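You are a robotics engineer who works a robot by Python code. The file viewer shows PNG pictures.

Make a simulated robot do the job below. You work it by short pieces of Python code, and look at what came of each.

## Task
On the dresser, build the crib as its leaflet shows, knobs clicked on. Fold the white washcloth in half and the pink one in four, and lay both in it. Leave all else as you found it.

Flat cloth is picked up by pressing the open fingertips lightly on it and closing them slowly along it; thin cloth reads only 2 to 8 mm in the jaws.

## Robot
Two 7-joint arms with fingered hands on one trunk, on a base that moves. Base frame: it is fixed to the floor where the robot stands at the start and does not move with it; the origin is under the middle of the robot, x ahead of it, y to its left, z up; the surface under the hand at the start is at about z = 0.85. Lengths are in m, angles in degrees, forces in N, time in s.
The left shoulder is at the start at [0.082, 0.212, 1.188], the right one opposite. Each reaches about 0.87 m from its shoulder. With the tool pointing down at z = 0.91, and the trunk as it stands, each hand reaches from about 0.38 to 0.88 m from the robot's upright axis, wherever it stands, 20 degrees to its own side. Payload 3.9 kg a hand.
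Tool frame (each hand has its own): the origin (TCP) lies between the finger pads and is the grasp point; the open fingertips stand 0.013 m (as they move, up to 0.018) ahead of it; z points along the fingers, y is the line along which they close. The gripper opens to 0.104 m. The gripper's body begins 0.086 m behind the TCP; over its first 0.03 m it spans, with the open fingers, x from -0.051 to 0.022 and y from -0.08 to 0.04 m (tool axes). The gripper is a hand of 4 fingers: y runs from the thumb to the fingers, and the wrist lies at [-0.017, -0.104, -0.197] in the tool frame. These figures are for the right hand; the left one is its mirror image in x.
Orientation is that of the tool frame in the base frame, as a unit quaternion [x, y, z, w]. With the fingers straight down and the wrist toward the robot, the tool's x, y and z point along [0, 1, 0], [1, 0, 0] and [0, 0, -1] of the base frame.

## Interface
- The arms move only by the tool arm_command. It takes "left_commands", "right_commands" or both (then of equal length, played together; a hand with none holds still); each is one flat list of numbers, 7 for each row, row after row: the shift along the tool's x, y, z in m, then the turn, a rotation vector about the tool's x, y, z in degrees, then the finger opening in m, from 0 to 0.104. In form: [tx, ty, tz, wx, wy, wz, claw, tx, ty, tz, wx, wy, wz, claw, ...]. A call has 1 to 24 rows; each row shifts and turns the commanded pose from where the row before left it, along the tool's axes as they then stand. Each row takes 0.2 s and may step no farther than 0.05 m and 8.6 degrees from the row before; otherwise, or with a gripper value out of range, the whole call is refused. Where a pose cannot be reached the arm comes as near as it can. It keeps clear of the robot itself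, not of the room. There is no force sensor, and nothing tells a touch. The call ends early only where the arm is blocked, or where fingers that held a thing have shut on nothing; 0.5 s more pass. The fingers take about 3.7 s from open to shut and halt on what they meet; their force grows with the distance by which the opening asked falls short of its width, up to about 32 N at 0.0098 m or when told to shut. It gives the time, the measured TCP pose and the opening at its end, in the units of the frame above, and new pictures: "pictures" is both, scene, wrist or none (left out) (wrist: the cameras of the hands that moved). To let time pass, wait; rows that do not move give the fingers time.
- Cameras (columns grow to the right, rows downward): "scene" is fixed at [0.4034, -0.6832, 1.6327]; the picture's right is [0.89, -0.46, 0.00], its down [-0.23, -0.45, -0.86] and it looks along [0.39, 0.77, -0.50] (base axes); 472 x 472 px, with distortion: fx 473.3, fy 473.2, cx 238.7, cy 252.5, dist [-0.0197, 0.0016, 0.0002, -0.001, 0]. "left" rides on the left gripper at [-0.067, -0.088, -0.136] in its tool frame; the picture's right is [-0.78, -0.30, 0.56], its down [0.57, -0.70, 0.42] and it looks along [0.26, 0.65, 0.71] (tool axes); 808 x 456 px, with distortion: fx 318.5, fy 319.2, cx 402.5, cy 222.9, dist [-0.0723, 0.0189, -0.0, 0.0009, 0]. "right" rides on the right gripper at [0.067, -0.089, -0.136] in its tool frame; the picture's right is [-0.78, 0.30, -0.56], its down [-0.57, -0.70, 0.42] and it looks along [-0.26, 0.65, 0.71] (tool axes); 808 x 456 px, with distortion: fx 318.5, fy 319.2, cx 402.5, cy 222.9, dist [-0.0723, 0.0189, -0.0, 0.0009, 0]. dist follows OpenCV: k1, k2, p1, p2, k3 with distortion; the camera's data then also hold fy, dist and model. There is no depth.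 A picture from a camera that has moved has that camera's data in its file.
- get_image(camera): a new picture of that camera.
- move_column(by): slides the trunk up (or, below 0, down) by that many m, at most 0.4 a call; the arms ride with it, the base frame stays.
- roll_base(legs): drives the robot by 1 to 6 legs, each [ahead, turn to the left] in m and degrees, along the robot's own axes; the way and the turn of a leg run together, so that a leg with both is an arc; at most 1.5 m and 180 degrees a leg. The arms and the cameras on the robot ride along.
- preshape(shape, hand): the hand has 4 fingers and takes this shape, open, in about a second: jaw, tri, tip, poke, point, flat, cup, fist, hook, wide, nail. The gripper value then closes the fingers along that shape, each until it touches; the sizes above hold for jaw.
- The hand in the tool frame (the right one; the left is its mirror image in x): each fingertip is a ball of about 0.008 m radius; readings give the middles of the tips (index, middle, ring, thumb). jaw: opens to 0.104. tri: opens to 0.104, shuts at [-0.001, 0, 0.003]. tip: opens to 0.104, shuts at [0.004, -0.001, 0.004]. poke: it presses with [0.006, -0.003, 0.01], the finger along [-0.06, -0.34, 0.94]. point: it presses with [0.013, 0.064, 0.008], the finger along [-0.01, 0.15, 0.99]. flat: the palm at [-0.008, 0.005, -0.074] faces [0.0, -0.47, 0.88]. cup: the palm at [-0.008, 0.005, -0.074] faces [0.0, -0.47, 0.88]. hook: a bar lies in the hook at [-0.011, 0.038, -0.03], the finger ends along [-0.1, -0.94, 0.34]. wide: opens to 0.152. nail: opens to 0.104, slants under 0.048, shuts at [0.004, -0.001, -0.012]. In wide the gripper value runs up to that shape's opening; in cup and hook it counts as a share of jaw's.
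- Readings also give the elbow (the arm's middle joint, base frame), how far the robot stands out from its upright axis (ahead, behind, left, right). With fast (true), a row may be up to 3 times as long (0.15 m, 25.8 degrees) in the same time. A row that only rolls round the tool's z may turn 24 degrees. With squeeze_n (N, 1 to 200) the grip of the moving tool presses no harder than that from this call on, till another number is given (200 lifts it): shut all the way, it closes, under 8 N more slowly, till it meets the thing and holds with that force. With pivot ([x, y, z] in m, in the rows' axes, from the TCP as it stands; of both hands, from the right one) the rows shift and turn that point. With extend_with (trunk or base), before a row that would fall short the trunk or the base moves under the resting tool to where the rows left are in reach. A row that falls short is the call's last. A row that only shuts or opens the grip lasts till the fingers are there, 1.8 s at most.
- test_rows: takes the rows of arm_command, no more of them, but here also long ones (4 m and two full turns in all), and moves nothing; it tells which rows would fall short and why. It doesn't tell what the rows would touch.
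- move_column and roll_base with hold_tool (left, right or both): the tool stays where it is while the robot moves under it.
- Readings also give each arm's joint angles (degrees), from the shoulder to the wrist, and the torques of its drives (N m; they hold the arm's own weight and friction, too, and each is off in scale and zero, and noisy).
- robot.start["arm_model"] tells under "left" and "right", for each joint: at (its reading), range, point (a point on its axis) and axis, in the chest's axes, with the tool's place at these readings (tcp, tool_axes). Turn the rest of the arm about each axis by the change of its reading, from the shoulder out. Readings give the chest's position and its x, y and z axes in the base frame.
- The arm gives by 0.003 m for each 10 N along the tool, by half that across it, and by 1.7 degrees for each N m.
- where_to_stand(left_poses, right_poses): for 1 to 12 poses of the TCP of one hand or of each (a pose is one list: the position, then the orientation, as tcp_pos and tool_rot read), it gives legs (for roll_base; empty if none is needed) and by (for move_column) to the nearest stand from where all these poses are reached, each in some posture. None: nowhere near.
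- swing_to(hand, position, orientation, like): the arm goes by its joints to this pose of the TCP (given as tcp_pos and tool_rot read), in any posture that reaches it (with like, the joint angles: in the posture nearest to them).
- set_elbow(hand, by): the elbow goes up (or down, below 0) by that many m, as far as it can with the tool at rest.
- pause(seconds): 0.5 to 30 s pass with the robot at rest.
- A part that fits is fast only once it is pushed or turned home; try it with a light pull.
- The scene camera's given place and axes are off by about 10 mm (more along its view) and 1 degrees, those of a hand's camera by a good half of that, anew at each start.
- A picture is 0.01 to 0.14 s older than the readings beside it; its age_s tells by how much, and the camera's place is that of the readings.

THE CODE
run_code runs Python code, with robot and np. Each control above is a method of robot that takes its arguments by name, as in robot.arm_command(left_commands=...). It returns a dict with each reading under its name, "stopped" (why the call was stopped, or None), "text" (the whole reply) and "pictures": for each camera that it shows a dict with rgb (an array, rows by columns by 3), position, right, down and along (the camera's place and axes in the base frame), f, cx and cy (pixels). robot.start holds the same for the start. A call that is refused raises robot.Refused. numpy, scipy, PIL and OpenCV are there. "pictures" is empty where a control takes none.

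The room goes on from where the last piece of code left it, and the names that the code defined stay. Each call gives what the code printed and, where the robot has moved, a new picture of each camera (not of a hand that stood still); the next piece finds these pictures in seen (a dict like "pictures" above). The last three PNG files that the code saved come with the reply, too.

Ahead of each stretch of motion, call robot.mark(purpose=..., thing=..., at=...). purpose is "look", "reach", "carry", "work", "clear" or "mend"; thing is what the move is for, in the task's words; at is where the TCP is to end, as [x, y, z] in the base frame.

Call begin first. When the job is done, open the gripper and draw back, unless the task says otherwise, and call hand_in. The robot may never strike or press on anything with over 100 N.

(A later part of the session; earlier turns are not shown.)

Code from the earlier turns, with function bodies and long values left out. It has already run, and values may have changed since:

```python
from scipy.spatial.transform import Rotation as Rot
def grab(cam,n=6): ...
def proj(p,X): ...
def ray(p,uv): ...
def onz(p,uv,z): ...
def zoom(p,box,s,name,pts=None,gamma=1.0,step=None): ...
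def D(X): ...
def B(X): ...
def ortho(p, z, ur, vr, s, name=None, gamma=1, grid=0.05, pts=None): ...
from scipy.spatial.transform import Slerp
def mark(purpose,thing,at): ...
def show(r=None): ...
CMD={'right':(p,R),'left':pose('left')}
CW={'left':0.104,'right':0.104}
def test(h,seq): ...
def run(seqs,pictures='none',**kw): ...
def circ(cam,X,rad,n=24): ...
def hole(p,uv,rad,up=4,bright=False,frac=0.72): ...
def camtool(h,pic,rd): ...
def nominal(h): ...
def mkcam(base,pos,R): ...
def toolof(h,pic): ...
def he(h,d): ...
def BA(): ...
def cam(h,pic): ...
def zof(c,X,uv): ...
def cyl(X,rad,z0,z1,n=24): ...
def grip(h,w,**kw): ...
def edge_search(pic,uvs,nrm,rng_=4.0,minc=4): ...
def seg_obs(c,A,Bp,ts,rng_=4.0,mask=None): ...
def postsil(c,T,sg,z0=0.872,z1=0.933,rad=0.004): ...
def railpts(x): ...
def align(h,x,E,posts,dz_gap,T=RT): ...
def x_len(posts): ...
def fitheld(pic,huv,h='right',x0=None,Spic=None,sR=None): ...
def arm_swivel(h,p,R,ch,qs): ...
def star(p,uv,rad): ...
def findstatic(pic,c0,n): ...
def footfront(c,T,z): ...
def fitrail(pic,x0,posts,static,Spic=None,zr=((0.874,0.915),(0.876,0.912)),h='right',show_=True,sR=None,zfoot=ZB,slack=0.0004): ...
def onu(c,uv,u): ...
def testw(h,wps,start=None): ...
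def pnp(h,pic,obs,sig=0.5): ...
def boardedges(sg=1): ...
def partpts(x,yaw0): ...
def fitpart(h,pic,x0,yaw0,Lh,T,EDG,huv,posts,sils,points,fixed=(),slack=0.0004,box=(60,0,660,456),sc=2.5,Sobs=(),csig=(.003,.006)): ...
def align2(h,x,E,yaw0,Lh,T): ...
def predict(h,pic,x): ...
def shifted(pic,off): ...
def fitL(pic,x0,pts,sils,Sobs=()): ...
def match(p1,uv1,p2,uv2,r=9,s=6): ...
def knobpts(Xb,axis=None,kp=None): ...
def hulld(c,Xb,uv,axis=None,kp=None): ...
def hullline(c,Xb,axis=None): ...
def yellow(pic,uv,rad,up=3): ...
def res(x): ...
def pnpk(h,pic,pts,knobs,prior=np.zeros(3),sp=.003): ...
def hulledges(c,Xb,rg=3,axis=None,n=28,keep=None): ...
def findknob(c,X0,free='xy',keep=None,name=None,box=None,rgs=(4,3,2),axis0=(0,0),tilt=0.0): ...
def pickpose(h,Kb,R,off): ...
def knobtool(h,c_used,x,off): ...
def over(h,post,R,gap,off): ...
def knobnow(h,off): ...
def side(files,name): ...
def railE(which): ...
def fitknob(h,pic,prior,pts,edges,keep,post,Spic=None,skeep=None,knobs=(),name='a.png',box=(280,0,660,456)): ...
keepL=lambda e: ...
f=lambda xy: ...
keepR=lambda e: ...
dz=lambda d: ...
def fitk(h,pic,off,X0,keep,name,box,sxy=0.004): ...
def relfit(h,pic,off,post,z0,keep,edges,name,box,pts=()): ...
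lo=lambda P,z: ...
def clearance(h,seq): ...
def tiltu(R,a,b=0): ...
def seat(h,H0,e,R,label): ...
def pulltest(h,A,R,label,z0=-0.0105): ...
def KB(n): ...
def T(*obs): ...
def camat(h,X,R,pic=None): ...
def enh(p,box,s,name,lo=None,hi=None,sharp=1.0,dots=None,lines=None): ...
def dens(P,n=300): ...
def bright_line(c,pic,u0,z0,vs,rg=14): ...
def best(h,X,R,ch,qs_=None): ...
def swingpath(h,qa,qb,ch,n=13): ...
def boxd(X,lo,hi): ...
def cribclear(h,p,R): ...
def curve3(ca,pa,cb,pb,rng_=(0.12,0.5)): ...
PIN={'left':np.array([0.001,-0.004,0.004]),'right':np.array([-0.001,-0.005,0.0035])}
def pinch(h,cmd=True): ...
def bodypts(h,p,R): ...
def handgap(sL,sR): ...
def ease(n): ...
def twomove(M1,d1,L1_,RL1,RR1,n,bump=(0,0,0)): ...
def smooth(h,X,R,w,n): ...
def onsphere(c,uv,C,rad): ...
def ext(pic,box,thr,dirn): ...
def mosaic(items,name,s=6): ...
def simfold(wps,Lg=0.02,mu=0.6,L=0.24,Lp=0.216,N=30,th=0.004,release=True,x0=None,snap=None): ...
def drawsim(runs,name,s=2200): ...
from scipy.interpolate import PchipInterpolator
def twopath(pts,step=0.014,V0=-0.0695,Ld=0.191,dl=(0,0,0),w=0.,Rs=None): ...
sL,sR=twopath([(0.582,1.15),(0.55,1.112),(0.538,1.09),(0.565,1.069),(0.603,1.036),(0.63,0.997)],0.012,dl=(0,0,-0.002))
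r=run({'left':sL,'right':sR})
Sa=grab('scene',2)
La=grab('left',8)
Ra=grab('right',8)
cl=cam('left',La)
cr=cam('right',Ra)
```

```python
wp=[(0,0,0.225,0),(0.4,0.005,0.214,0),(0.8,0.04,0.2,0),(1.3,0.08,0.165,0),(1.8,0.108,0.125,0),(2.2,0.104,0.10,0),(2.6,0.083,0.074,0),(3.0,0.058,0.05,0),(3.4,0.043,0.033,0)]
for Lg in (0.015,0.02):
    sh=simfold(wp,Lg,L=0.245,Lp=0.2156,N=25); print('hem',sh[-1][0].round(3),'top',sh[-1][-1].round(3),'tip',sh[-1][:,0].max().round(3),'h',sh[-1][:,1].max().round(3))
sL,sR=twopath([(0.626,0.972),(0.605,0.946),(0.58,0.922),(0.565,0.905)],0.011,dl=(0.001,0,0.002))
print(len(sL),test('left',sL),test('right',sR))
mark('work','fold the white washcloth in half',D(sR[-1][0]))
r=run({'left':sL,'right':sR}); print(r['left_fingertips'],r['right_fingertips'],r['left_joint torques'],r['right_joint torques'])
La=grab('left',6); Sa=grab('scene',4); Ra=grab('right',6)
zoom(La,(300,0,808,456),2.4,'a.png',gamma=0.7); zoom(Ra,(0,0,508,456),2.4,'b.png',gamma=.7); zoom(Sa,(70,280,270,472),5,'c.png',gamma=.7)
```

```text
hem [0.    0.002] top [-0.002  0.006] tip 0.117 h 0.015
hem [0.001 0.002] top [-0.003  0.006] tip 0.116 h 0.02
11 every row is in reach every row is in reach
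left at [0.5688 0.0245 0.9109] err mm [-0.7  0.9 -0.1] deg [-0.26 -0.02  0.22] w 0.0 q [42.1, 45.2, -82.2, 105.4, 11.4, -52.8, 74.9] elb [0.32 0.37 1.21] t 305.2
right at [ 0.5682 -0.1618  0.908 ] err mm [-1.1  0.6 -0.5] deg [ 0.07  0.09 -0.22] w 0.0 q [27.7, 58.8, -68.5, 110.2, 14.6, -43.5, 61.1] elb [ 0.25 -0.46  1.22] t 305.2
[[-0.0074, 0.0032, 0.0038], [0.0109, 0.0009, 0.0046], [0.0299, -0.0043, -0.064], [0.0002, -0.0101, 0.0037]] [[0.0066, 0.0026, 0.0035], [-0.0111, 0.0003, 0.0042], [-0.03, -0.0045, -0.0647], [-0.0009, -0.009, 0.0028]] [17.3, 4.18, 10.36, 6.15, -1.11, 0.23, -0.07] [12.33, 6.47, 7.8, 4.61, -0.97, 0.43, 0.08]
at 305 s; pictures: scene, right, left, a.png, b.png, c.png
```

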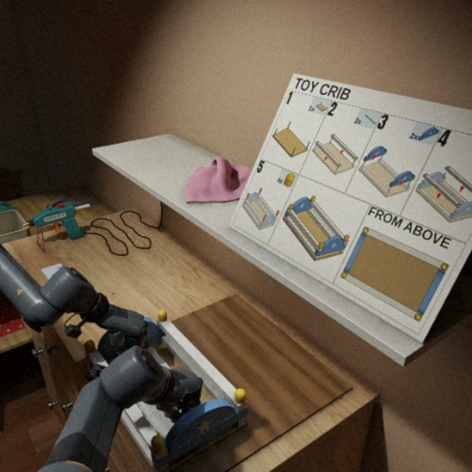

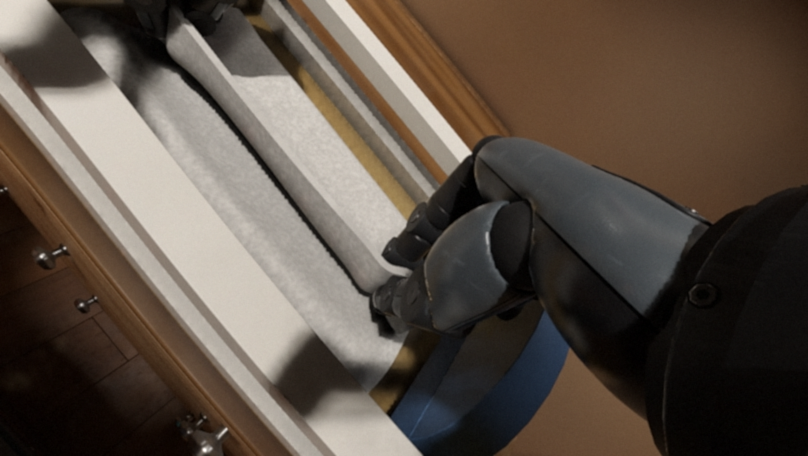

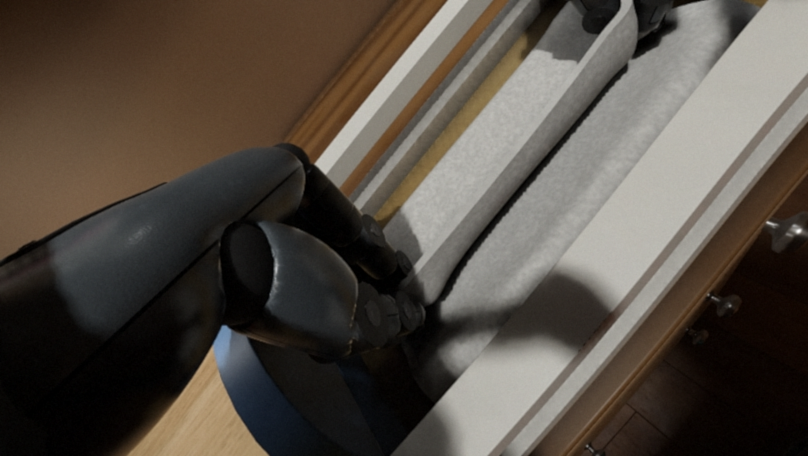

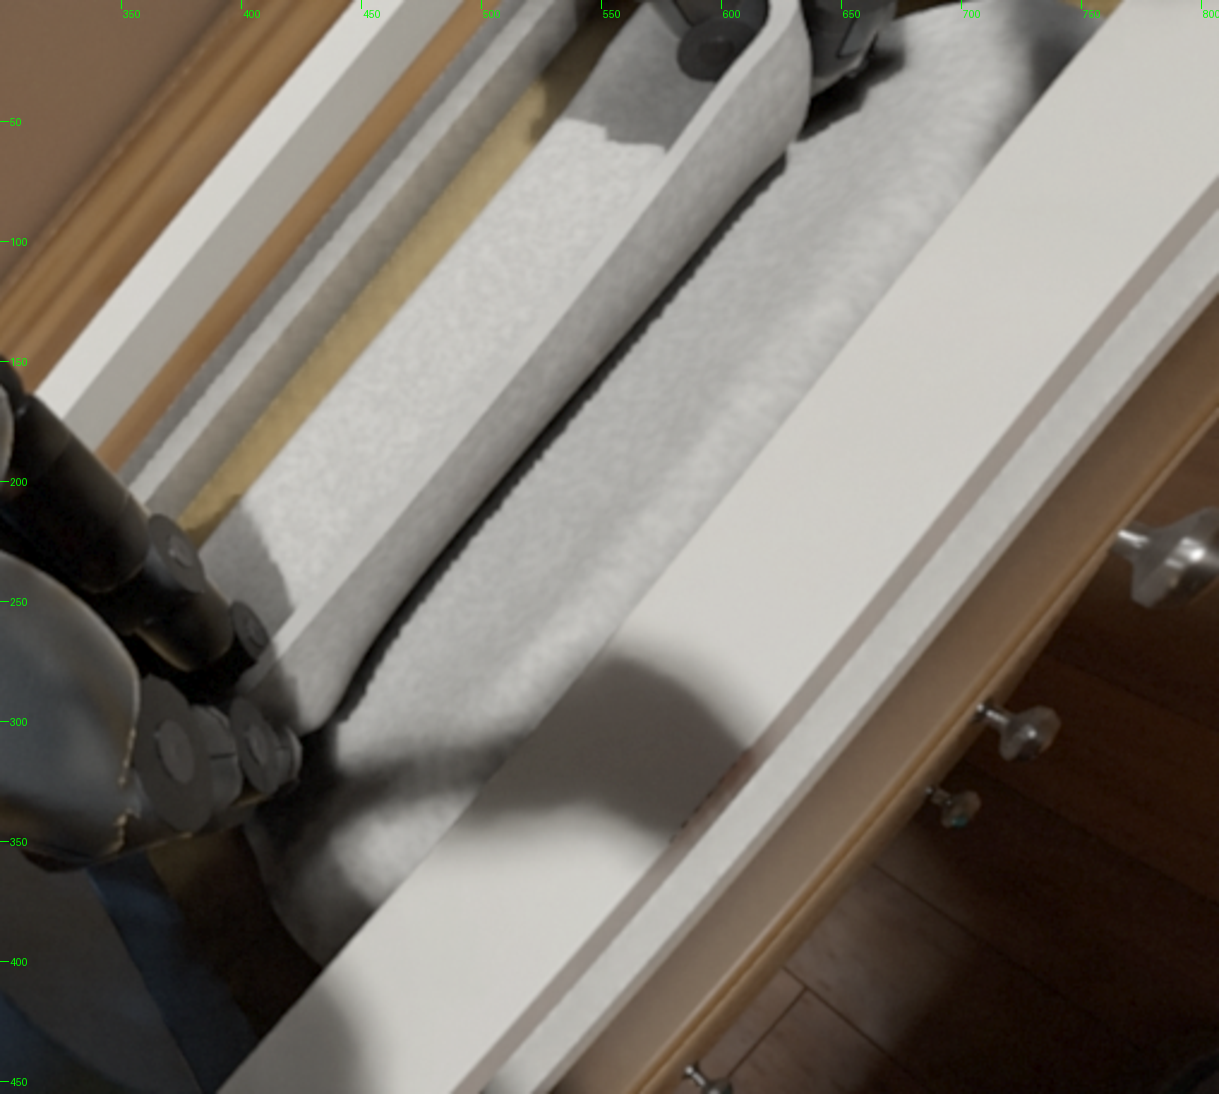

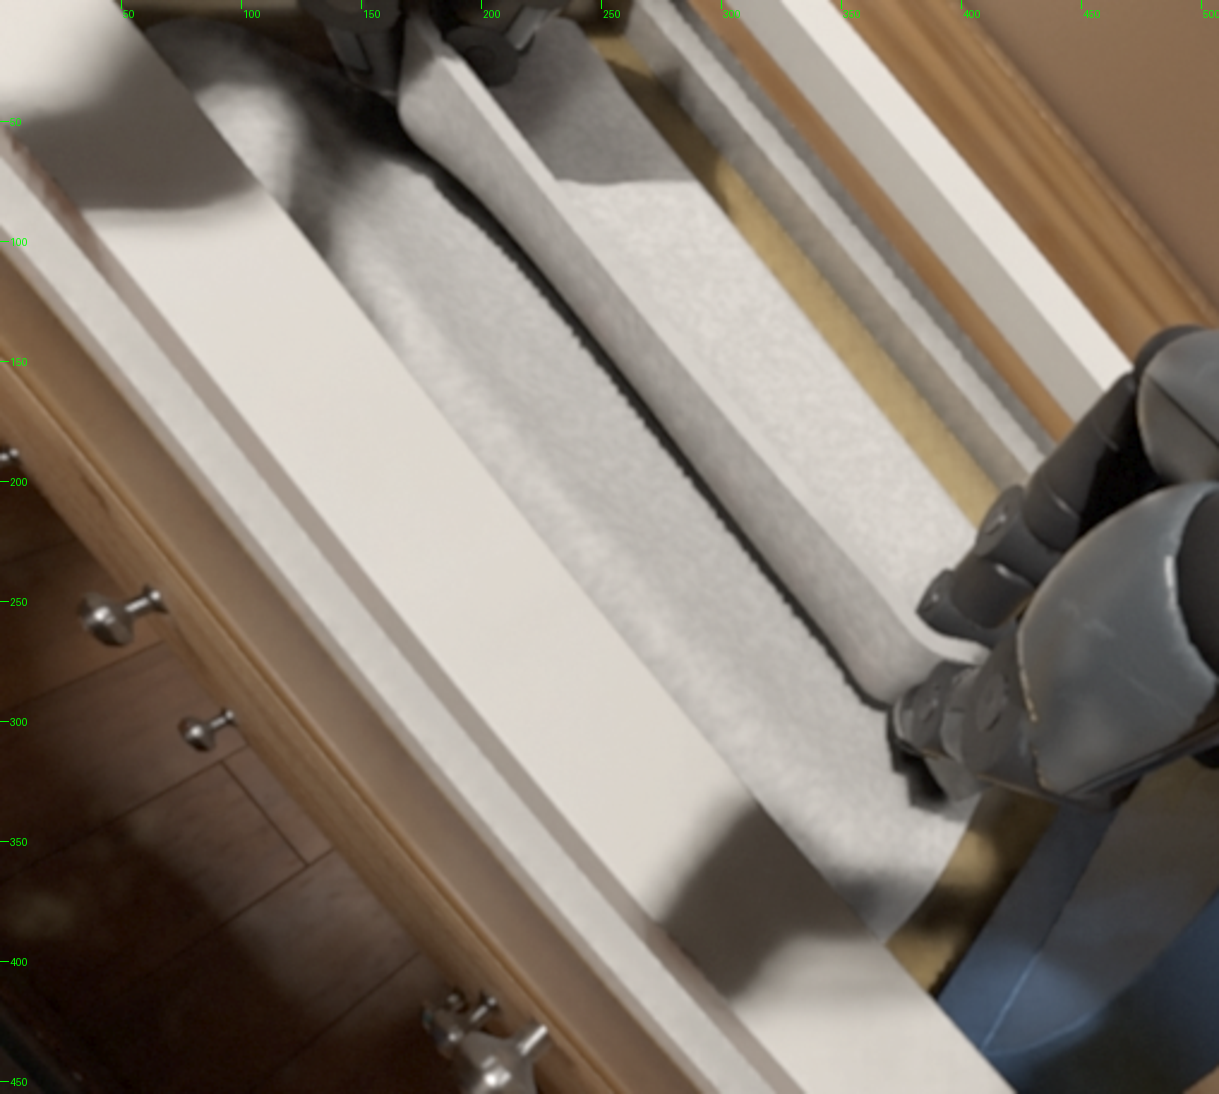

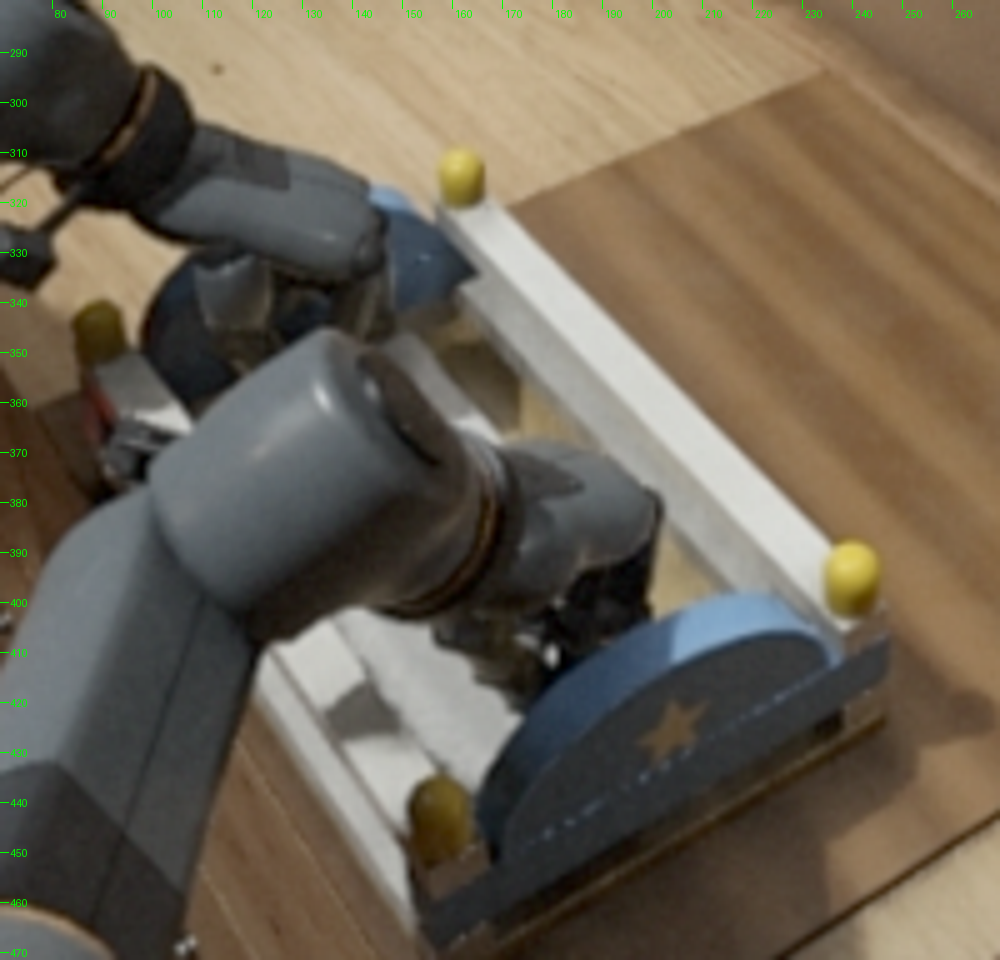

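```python
import inspect
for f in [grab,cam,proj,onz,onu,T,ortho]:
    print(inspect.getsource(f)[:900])
show()
La=grab('left',4);Ra=grab('right',4);Sa=grab('scene',4)
zoom(La,(0,0,808,456),1.6,'a.png',gamma=.8);zoom(Ra,(0,0,808,456),1.6,'b.png',gamma=.8);zoom(Sa,(0,0,472,472),2.2,'c.png',gamma=.8)
print(PIN,CW)
```

```text
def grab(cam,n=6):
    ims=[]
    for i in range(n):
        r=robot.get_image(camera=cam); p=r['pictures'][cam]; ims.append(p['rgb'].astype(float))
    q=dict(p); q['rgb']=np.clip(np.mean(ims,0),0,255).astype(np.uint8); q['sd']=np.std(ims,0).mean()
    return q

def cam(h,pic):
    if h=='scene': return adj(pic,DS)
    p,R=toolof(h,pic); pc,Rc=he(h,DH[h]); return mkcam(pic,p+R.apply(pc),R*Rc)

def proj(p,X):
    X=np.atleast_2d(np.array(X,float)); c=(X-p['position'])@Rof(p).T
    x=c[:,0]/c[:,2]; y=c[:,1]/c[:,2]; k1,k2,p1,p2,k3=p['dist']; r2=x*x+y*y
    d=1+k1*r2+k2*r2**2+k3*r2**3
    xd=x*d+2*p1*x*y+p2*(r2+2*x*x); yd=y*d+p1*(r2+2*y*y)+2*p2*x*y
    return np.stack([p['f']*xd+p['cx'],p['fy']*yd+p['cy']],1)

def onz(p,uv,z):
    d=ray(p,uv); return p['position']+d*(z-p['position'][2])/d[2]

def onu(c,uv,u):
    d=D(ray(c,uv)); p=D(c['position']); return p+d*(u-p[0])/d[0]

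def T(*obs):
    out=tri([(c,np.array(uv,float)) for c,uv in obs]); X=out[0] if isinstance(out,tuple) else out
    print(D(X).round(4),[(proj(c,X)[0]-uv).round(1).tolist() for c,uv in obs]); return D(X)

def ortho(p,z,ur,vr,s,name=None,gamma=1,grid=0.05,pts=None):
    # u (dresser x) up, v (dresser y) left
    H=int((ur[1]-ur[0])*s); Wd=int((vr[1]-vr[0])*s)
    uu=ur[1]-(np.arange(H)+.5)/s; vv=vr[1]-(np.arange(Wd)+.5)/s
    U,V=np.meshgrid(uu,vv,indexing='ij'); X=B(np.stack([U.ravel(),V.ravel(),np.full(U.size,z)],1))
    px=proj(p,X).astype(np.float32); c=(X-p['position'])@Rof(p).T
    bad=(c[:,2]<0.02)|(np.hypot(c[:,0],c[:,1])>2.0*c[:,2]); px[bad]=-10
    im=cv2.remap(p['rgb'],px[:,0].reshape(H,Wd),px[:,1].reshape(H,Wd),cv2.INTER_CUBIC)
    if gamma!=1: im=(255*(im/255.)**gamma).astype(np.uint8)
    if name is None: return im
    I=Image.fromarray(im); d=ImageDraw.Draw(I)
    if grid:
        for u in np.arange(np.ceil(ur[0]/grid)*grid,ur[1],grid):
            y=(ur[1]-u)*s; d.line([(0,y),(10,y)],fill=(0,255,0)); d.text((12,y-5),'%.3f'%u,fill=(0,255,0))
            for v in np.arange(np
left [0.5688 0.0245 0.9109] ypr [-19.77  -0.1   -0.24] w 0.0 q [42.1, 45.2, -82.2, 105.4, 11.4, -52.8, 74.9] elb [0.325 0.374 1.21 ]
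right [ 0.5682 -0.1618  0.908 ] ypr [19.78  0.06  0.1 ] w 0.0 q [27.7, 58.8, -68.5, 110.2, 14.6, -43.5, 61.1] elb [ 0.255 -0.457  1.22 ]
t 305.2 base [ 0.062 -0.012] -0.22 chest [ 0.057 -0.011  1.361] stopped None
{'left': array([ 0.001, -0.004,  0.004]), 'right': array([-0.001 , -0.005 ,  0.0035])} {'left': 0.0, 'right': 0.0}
at 305 s; pictures: a.png, b.png, c.png
```

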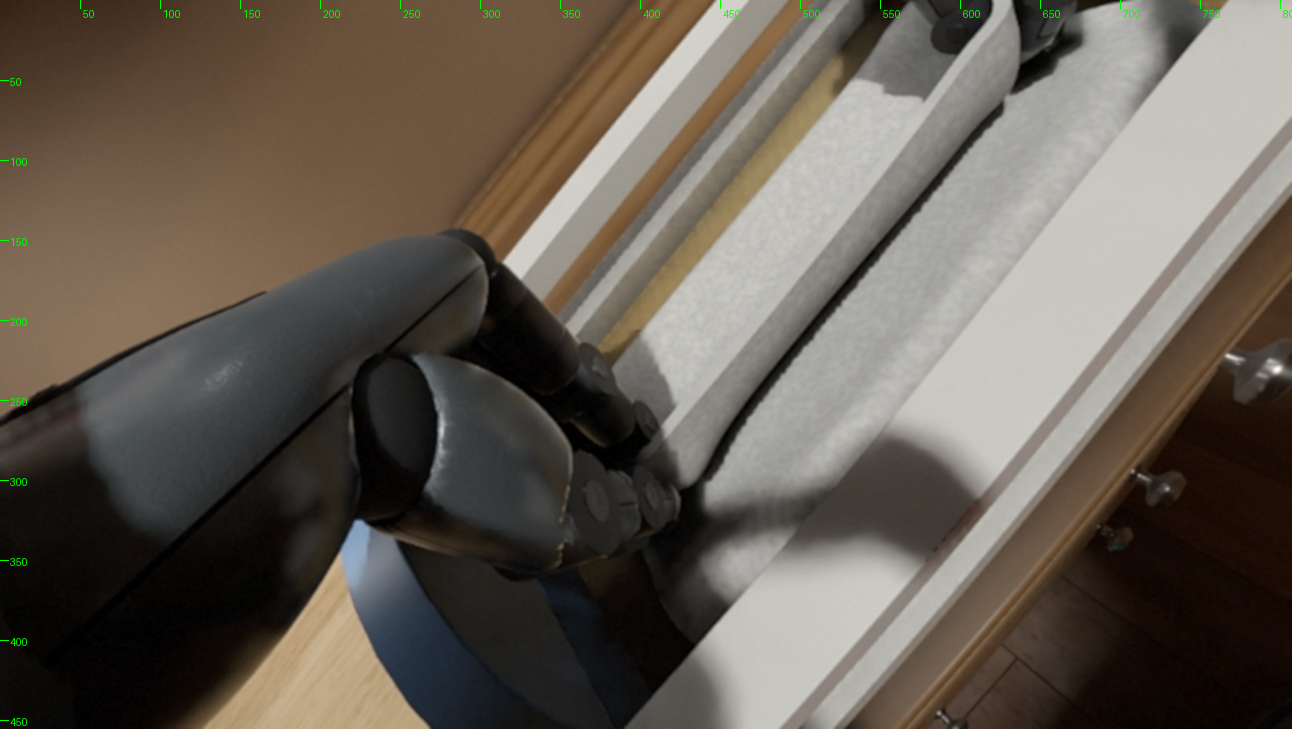

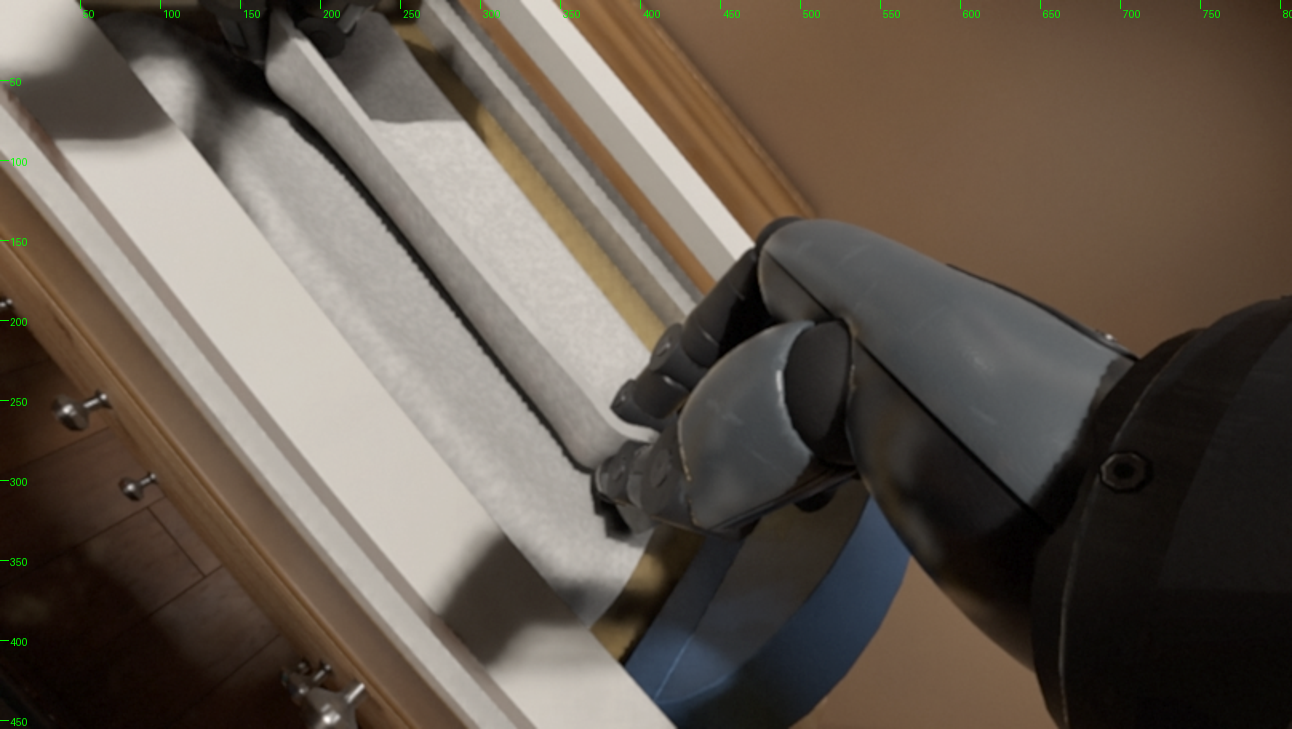

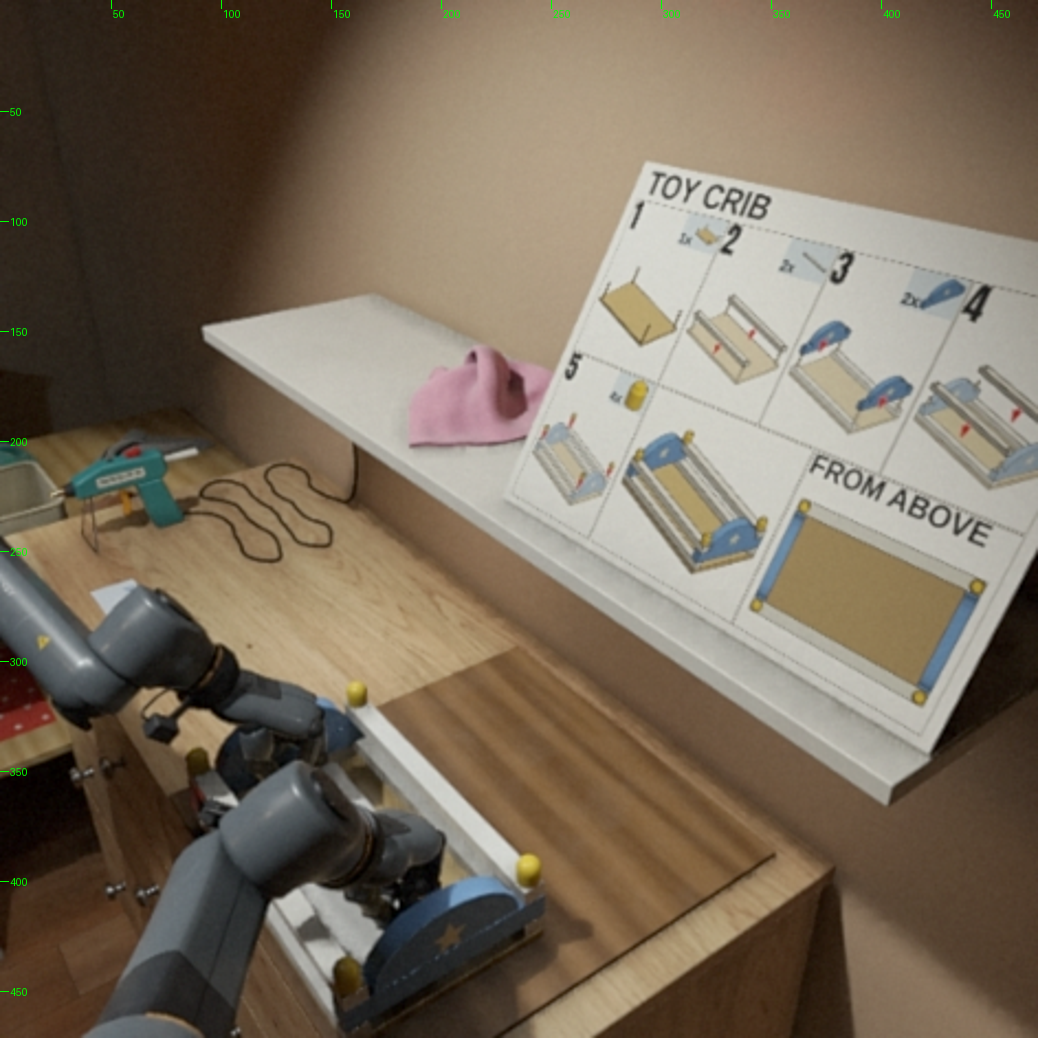

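```python
cL=cam('left',La);cR=cam('right',Ra)
print(D(cL['position']),D(cR['position']))
for c,uvs in ((cL,[(553,3),(532,52),(450,153),(405,207)]),(cR,[(245,18),(290,77),(350,152),(403,218)])):
    for uv in uvs: print(uv,[D(onz(c,np.array(uv,float),z)).round(3) for z in (0.875,0.882,0.89)])
print('hem top')
for c,uvs in ((cL,[(590,70),(500,168),(420,262)]),(cR,[(200,42),(280,145),(375,258)])):
    for uv in uvs: print(uv,[onu(c,np.array(uv,float),u).round(3) for u in (0.56,0.565,0.57)])
print('under')
for c,uvs in ((cL,[(600,95),(520,185),(450,278)]),(cR,[(200,85),(280,188),(350,278)])):
    for uv in uvs: print(uv,[onu(c,np.array(uv,float),u).round(3) for u in (0.56,0.565,0.57)])
for h in ('left','right'):
    for w in (0.0,0.02,0.03,0.04):
        p,R=CMD[h]; print(h,w,D(p+R.apply([0,-0.009-w/2-0.008,0.003])).round(3))
```

```text
[ 0.46923528 -0.01056687  1.04123924] [ 0.46309273 -0.13433609  1.04691523]
(553, 3) [array([ 0.659, -0.217,  0.875]), array([ 0.651, -0.209,  0.882]), array([ 0.642, -0.199,  0.89 ])]
(532, 52) [array([ 0.642, -0.167,  0.875]), array([ 0.635, -0.16 ,  0.882]), array([ 0.626, -0.153,  0.89 ])]
(450, 153) [array([ 0.642, -0.067,  0.875]), array([ 0.634, -0.065,  0.882]), array([ 0.626, -0.062,  0.89 ])]
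(405, 207) [array([ 0.643, -0.014,  0.875]), array([ 0.635, -0.014,  0.882]), array([ 0.627, -0.014,  0.89 ])]
(245, 18) [array([0.644, 0.064, 0.875]), array([0.637, 0.056, 0.882]), array([0.629, 0.046, 0.89 ])]
(290, 77) [array([0.641, 0.001, 0.875]), array([ 0.633, -0.004,  0.882]), array([ 0.625, -0.01 ,  0.89 ])]
(350, 152) [array([ 0.638, -0.074,  0.875]), array([ 0.631, -0.077,  0.882]), array([ 0.623, -0.08 ,  0.89 ])]
(403, 218) [array([ 0.637, -0.139,  0.875]), array([ 0.63 , -0.139,  0.882]), array([ 0.621, -0.139,  0.89 ])]
hem top
(590, 70) [array([ 0.56 , -0.122,  0.916]), array([ 0.565, -0.128,  0.909]), array([ 0.57 , -0.134,  0.902])]
(500, 168) [array([ 0.56 , -0.055,  0.923]), array([ 0.565, -0.057,  0.916]), array([ 0.57, -0.06,  0.91])]
(420, 262) [array([0.56 , 0.002, 0.925]), array([0.565, 0.003, 0.918]), array([0.57 , 0.004, 0.912])]
(200, 42) [array([ 0.56 , -0.003,  0.92 ]), array([0.565, 0.004, 0.914]), array([0.57 , 0.011, 0.907])]
(280, 145) [array([ 0.56 , -0.07 ,  0.917]), array([ 0.565, -0.066,  0.91 ]), array([ 0.57 , -0.063,  0.904])]
(375, 258) [array([ 0.56 , -0.144,  0.917]), array([ 0.565, -0.145,  0.911]), array([ 0.57 , -0.145,  0.904])]
under
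(600, 95) [array([ 0.56 , -0.126,  0.895]), array([ 0.565, -0.132,  0.886]), array([ 0.57 , -0.138,  0.878])]
(520, 185) [array([ 0.56 , -0.059,  0.901]), array([ 0.565, -0.062,  0.893]), array([ 0.57 , -0.065,  0.885])]
(450, 278) [array([0.56 , 0.001, 0.896]), array([0.565, 0.001, 0.888]), array([0.57 , 0.002, 0.88 ])]
(200, 85) [array([ 0.56 , -0.007,  0.895]), array([ 0.565, -0.001,  0.887]), array([0.57 , 0.006, 0.879])]
(280, 188) [array([ 0.56 , -0.081,  0.891]), array([ 0.565, -0.078,  0.883]), array([ 0.57 , -0.075,  0.875])]
(350, 278) [array([ 0.56 , -0.145,  0.887]), array([ 0.565, -0.146,  0.879]), array([ 0.57 , -0.146,  0.87 ])]
left 0.0 [0.553 0.03  0.908]
left 0.02 [0.544 0.033 0.908]
left 0.03 [0.539 0.035 0.908]
left 0.04 [0.535 0.036 0.908]
right 0.0 [ 0.553 -0.168  0.906]
right 0.02 [ 0.544 -0.172  0.906]
right 0.03 [ 0.539 -0.173  0.906]
right 0.04 [ 0.535 -0.175  0.906]
at 305 s; pictures: none, as the robot has not moved
```

```python
enh(La,(370,0,760,420),2.6,'a.png',lo=20,hi=230);enh(Ra,(60,0,450,430),2.6,'b.png',lo=20,hi=230);enh(Sa,(80,340,260,472),6,'c.png',lo=10,hi=230)
```

```text
at 305 s; pictures: a.png, b.png, c.png
```

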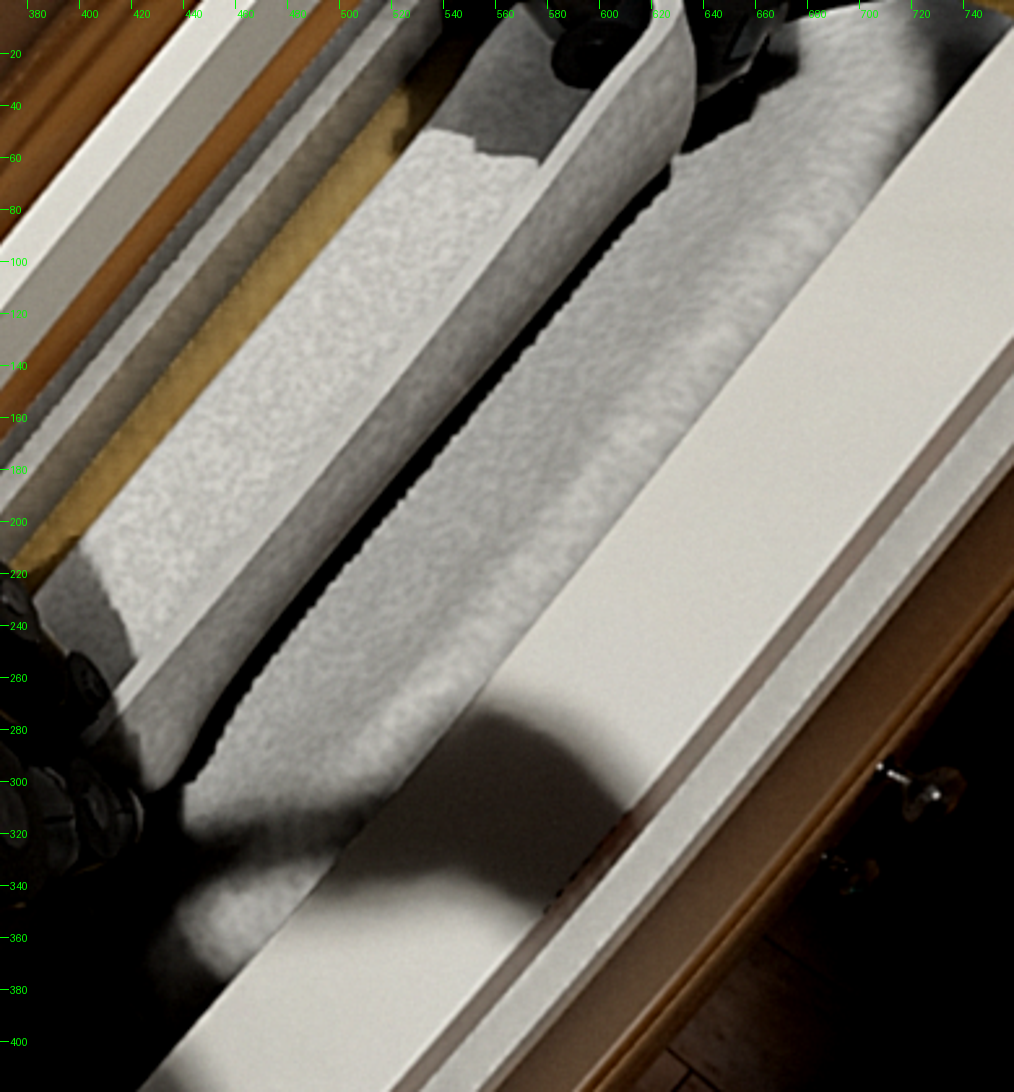

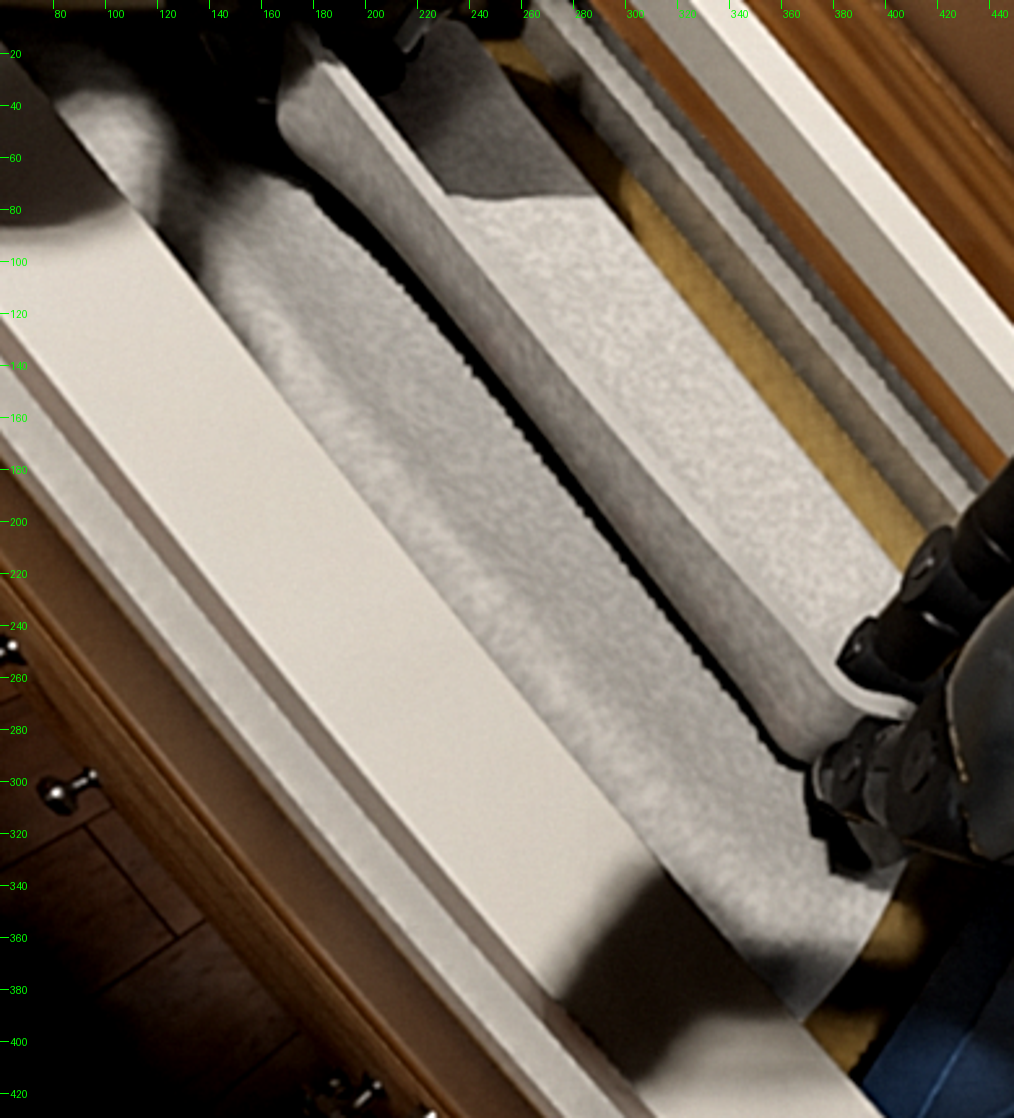

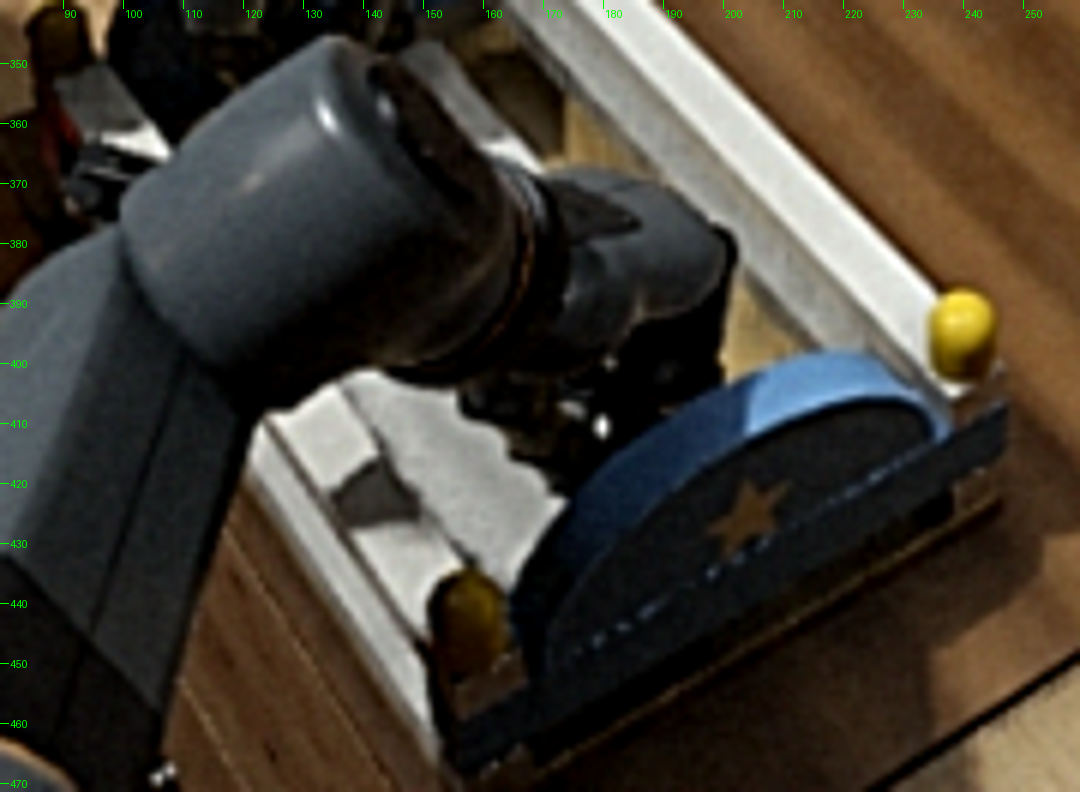

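```python
enh(La,(640,0,808,70),7,'a.png',lo=10,hi=200);enh(Ra,(340,290,450,410),8,'b.png',lo=5,hi=200);enh(Ra,(0,0,200,110),6,'c.png',lo=0,hi=90)
def onv(c,uv,v):
    d=D(ray(c,np.array(uv,float))); p=D(c['position']); return p+d*(v-p[1])/d[1]
for uv in [(680,9),(700,3),(720,0),(745,3),(760,10)]: print(uv,onv(cL,uv,-0.193).round(3),D(onz(cL,np.array(uv,float),0.874)).round(3))
for uv in [(408,330),(400,350),(385,372),(368,392)]: print(uv,onv(cR,uv,-0.193).round(3),D(onz(cR,np.array(uv,float),0.874)).round(3))
```

```text
(680, 9) [ 0.557 -0.193  0.89 ] [ 0.566 -0.212  0.874]
(700, 3) [ 0.548 -0.193  0.893] [ 0.559 -0.217  0.874]
(720, 0) [ 0.54  -0.193  0.895] [ 0.55  -0.219  0.874]
(745, 3) [ 0.53  -0.193  0.893] [ 0.538 -0.216  0.874]
(760, 10) [ 0.524 -0.193  0.889] [ 0.53  -0.211  0.874]
(408, 330) [ 0.57  -0.193  0.882] [ 0.575 -0.196  0.874]
(400, 350) [ 0.552 -0.193  0.891] [ 0.562 -0.199  0.874]
(385, 372) [ 0.536 -0.193  0.892] [ 0.545 -0.2    0.874]
(368, 392) [ 0.524 -0.193  0.889] [ 0.53  -0.199  0.874]
at 305 s; pictures: a.png, b.png, c.png
```

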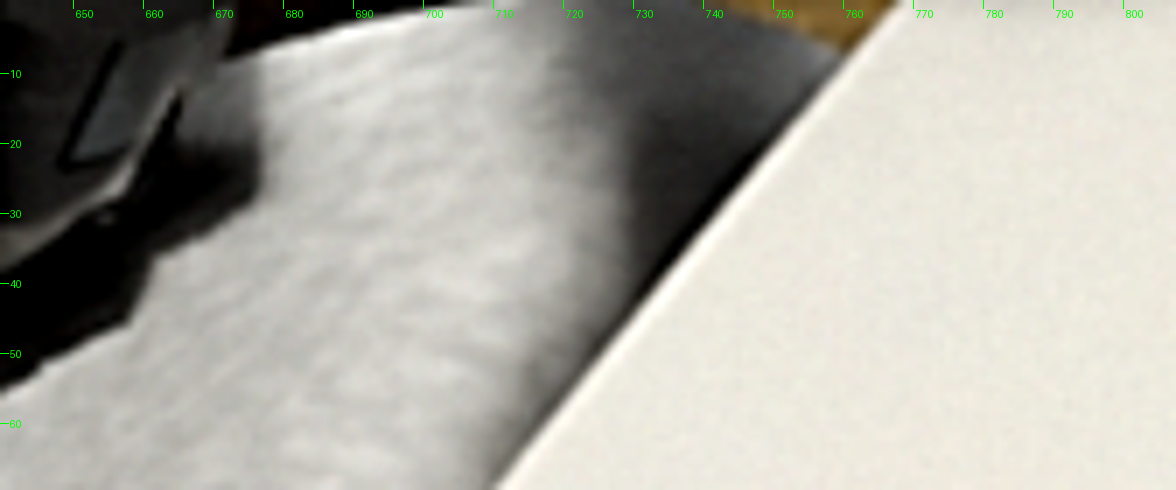

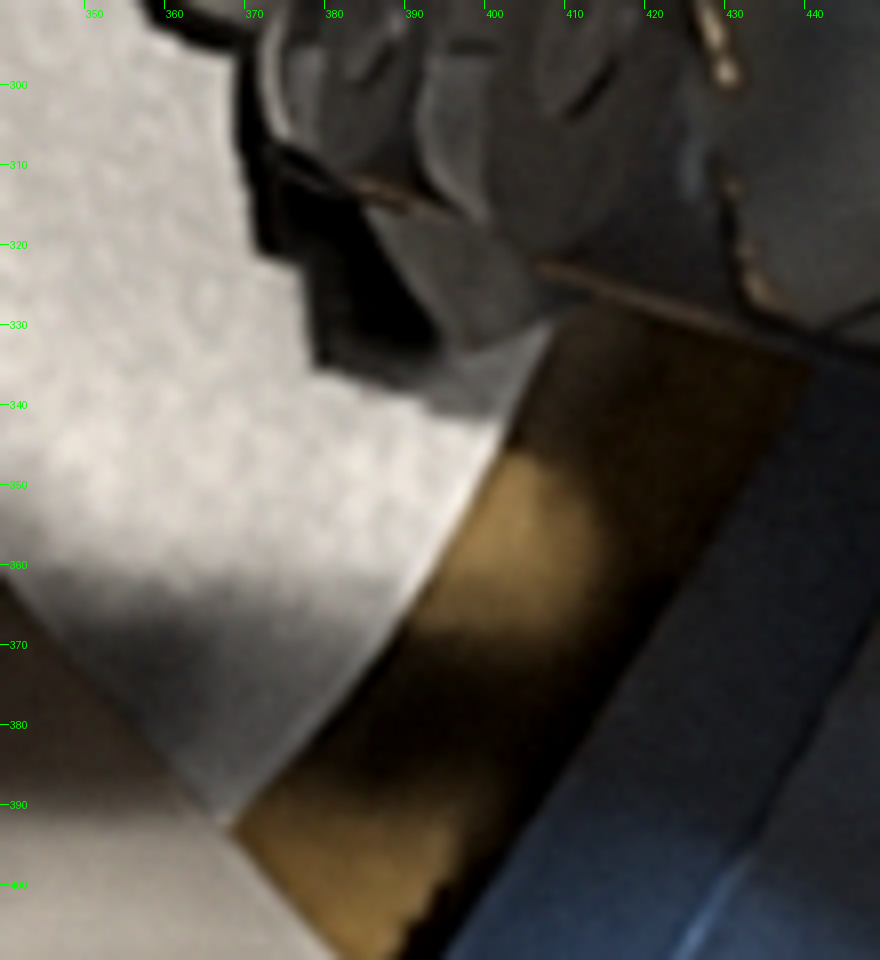

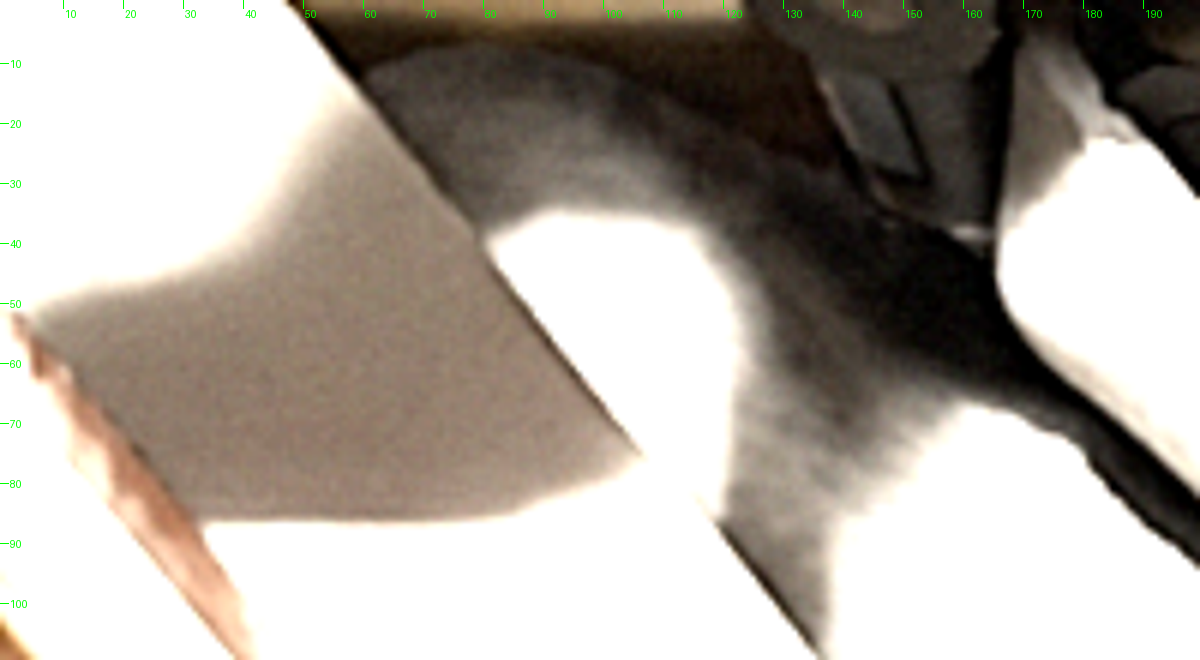

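```python
names=[k for k,v in globals().items() if isinstance(v,dict) and 'rgb' in v]
allp=[(k,v) for k,v in globals().items() if isinstance(v,dict) and 'rgb' in v]
out=[]
for k,v in allp:
    p=D(v['position'])
    if 0.40<p[0]<0.6 and 1.02<p[2]<1.3 and -0.2<p[1]<0.05: print(k,p.round(3),v['rgb'].shape, v.get('time'))
```

```text
c [ 0.463 -0.134  1.047] (456, 808, 3) None
R6 [0.586 0.    1.096] (456, 808, 3) None
Ra [ 0.463 -0.13   1.045] (456, 808, 3) None
R7 [ 0.584 -0.004  1.076] (456, 808, 3) None
R8 [ 0.583 -0.003  1.022] (456, 808, 3) None
R15 [0.532 0.    1.108] (456, 808, 3) None
R16 [4.070e-01 1.000e-03 1.098e+00] (456, 808, 3) None
R17 [ 4.080e-01 -1.000e-03  1.078e+00] (456, 808, 3) None
R18 [ 0.408 -0.002  1.023] (456, 808, 3) None
R26 [ 0.544 -0.124  1.136] (456, 808, 3) None
cr [ 0.528 -0.134  1.139] (456, 808, 3) None
cr2 [ 0.542 -0.128  1.136] (456, 808, 3) None
R27 [ 0.545 -0.124  1.136] (456, 808, 3) None
R33 [0.409 0.    1.098] (456, 808, 3) None
c16 [ 0.404 -0.003  1.099] (456, 808, 3) None
R34 [ 0.408 -0.002  1.077] (456, 808, 3) None
R35 [ 0.409 -0.002  1.062] (456, 808, 3) None
R38 [0.586 0.    1.098] (456, 808, 3) None
c6 [ 0.584 -0.003  1.097] (456, 808, 3) None
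R39 [ 0.584 -0.002  1.076] (456, 808, 3) None
R40 [ 5.830e-01 -1.000e-03  1.063e+00] (456, 808, 3) None
cL [ 0.469 -0.011  1.041] (456, 808, 3) None
cR [ 0.463 -0.134  1.047] (456, 808, 3) None
Lp11 [ 0.575 -0.169  1.106] (456, 808, 3) None
Lp12 [ 0.577 -0.168  1.089] (456, 808, 3) None
Lp13 [ 0.575 -0.167  1.083] (456, 808, 3) None
Lp14 [ 0.577 -0.168  1.088] (456, 808, 3) None
cl [ 0.533 -0.011  1.129] (456, 808, 3) None
La [ 0.462 -0.007  1.048] (456, 808, 3) None
at 305 s; pictures: none, as the robot has not moved
```

```python
zoom(cl,(0,0,808,456),1.6,'a.png',gamma=.8);zoom(cr,(0,0,808,456),1.6,'b.png',gamma=.8)
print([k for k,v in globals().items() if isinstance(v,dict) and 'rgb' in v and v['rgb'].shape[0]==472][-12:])
```

```text
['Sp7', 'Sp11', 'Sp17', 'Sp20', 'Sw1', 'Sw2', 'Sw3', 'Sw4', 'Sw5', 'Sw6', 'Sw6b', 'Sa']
at 305 s; pictures: a.png, b.png
```

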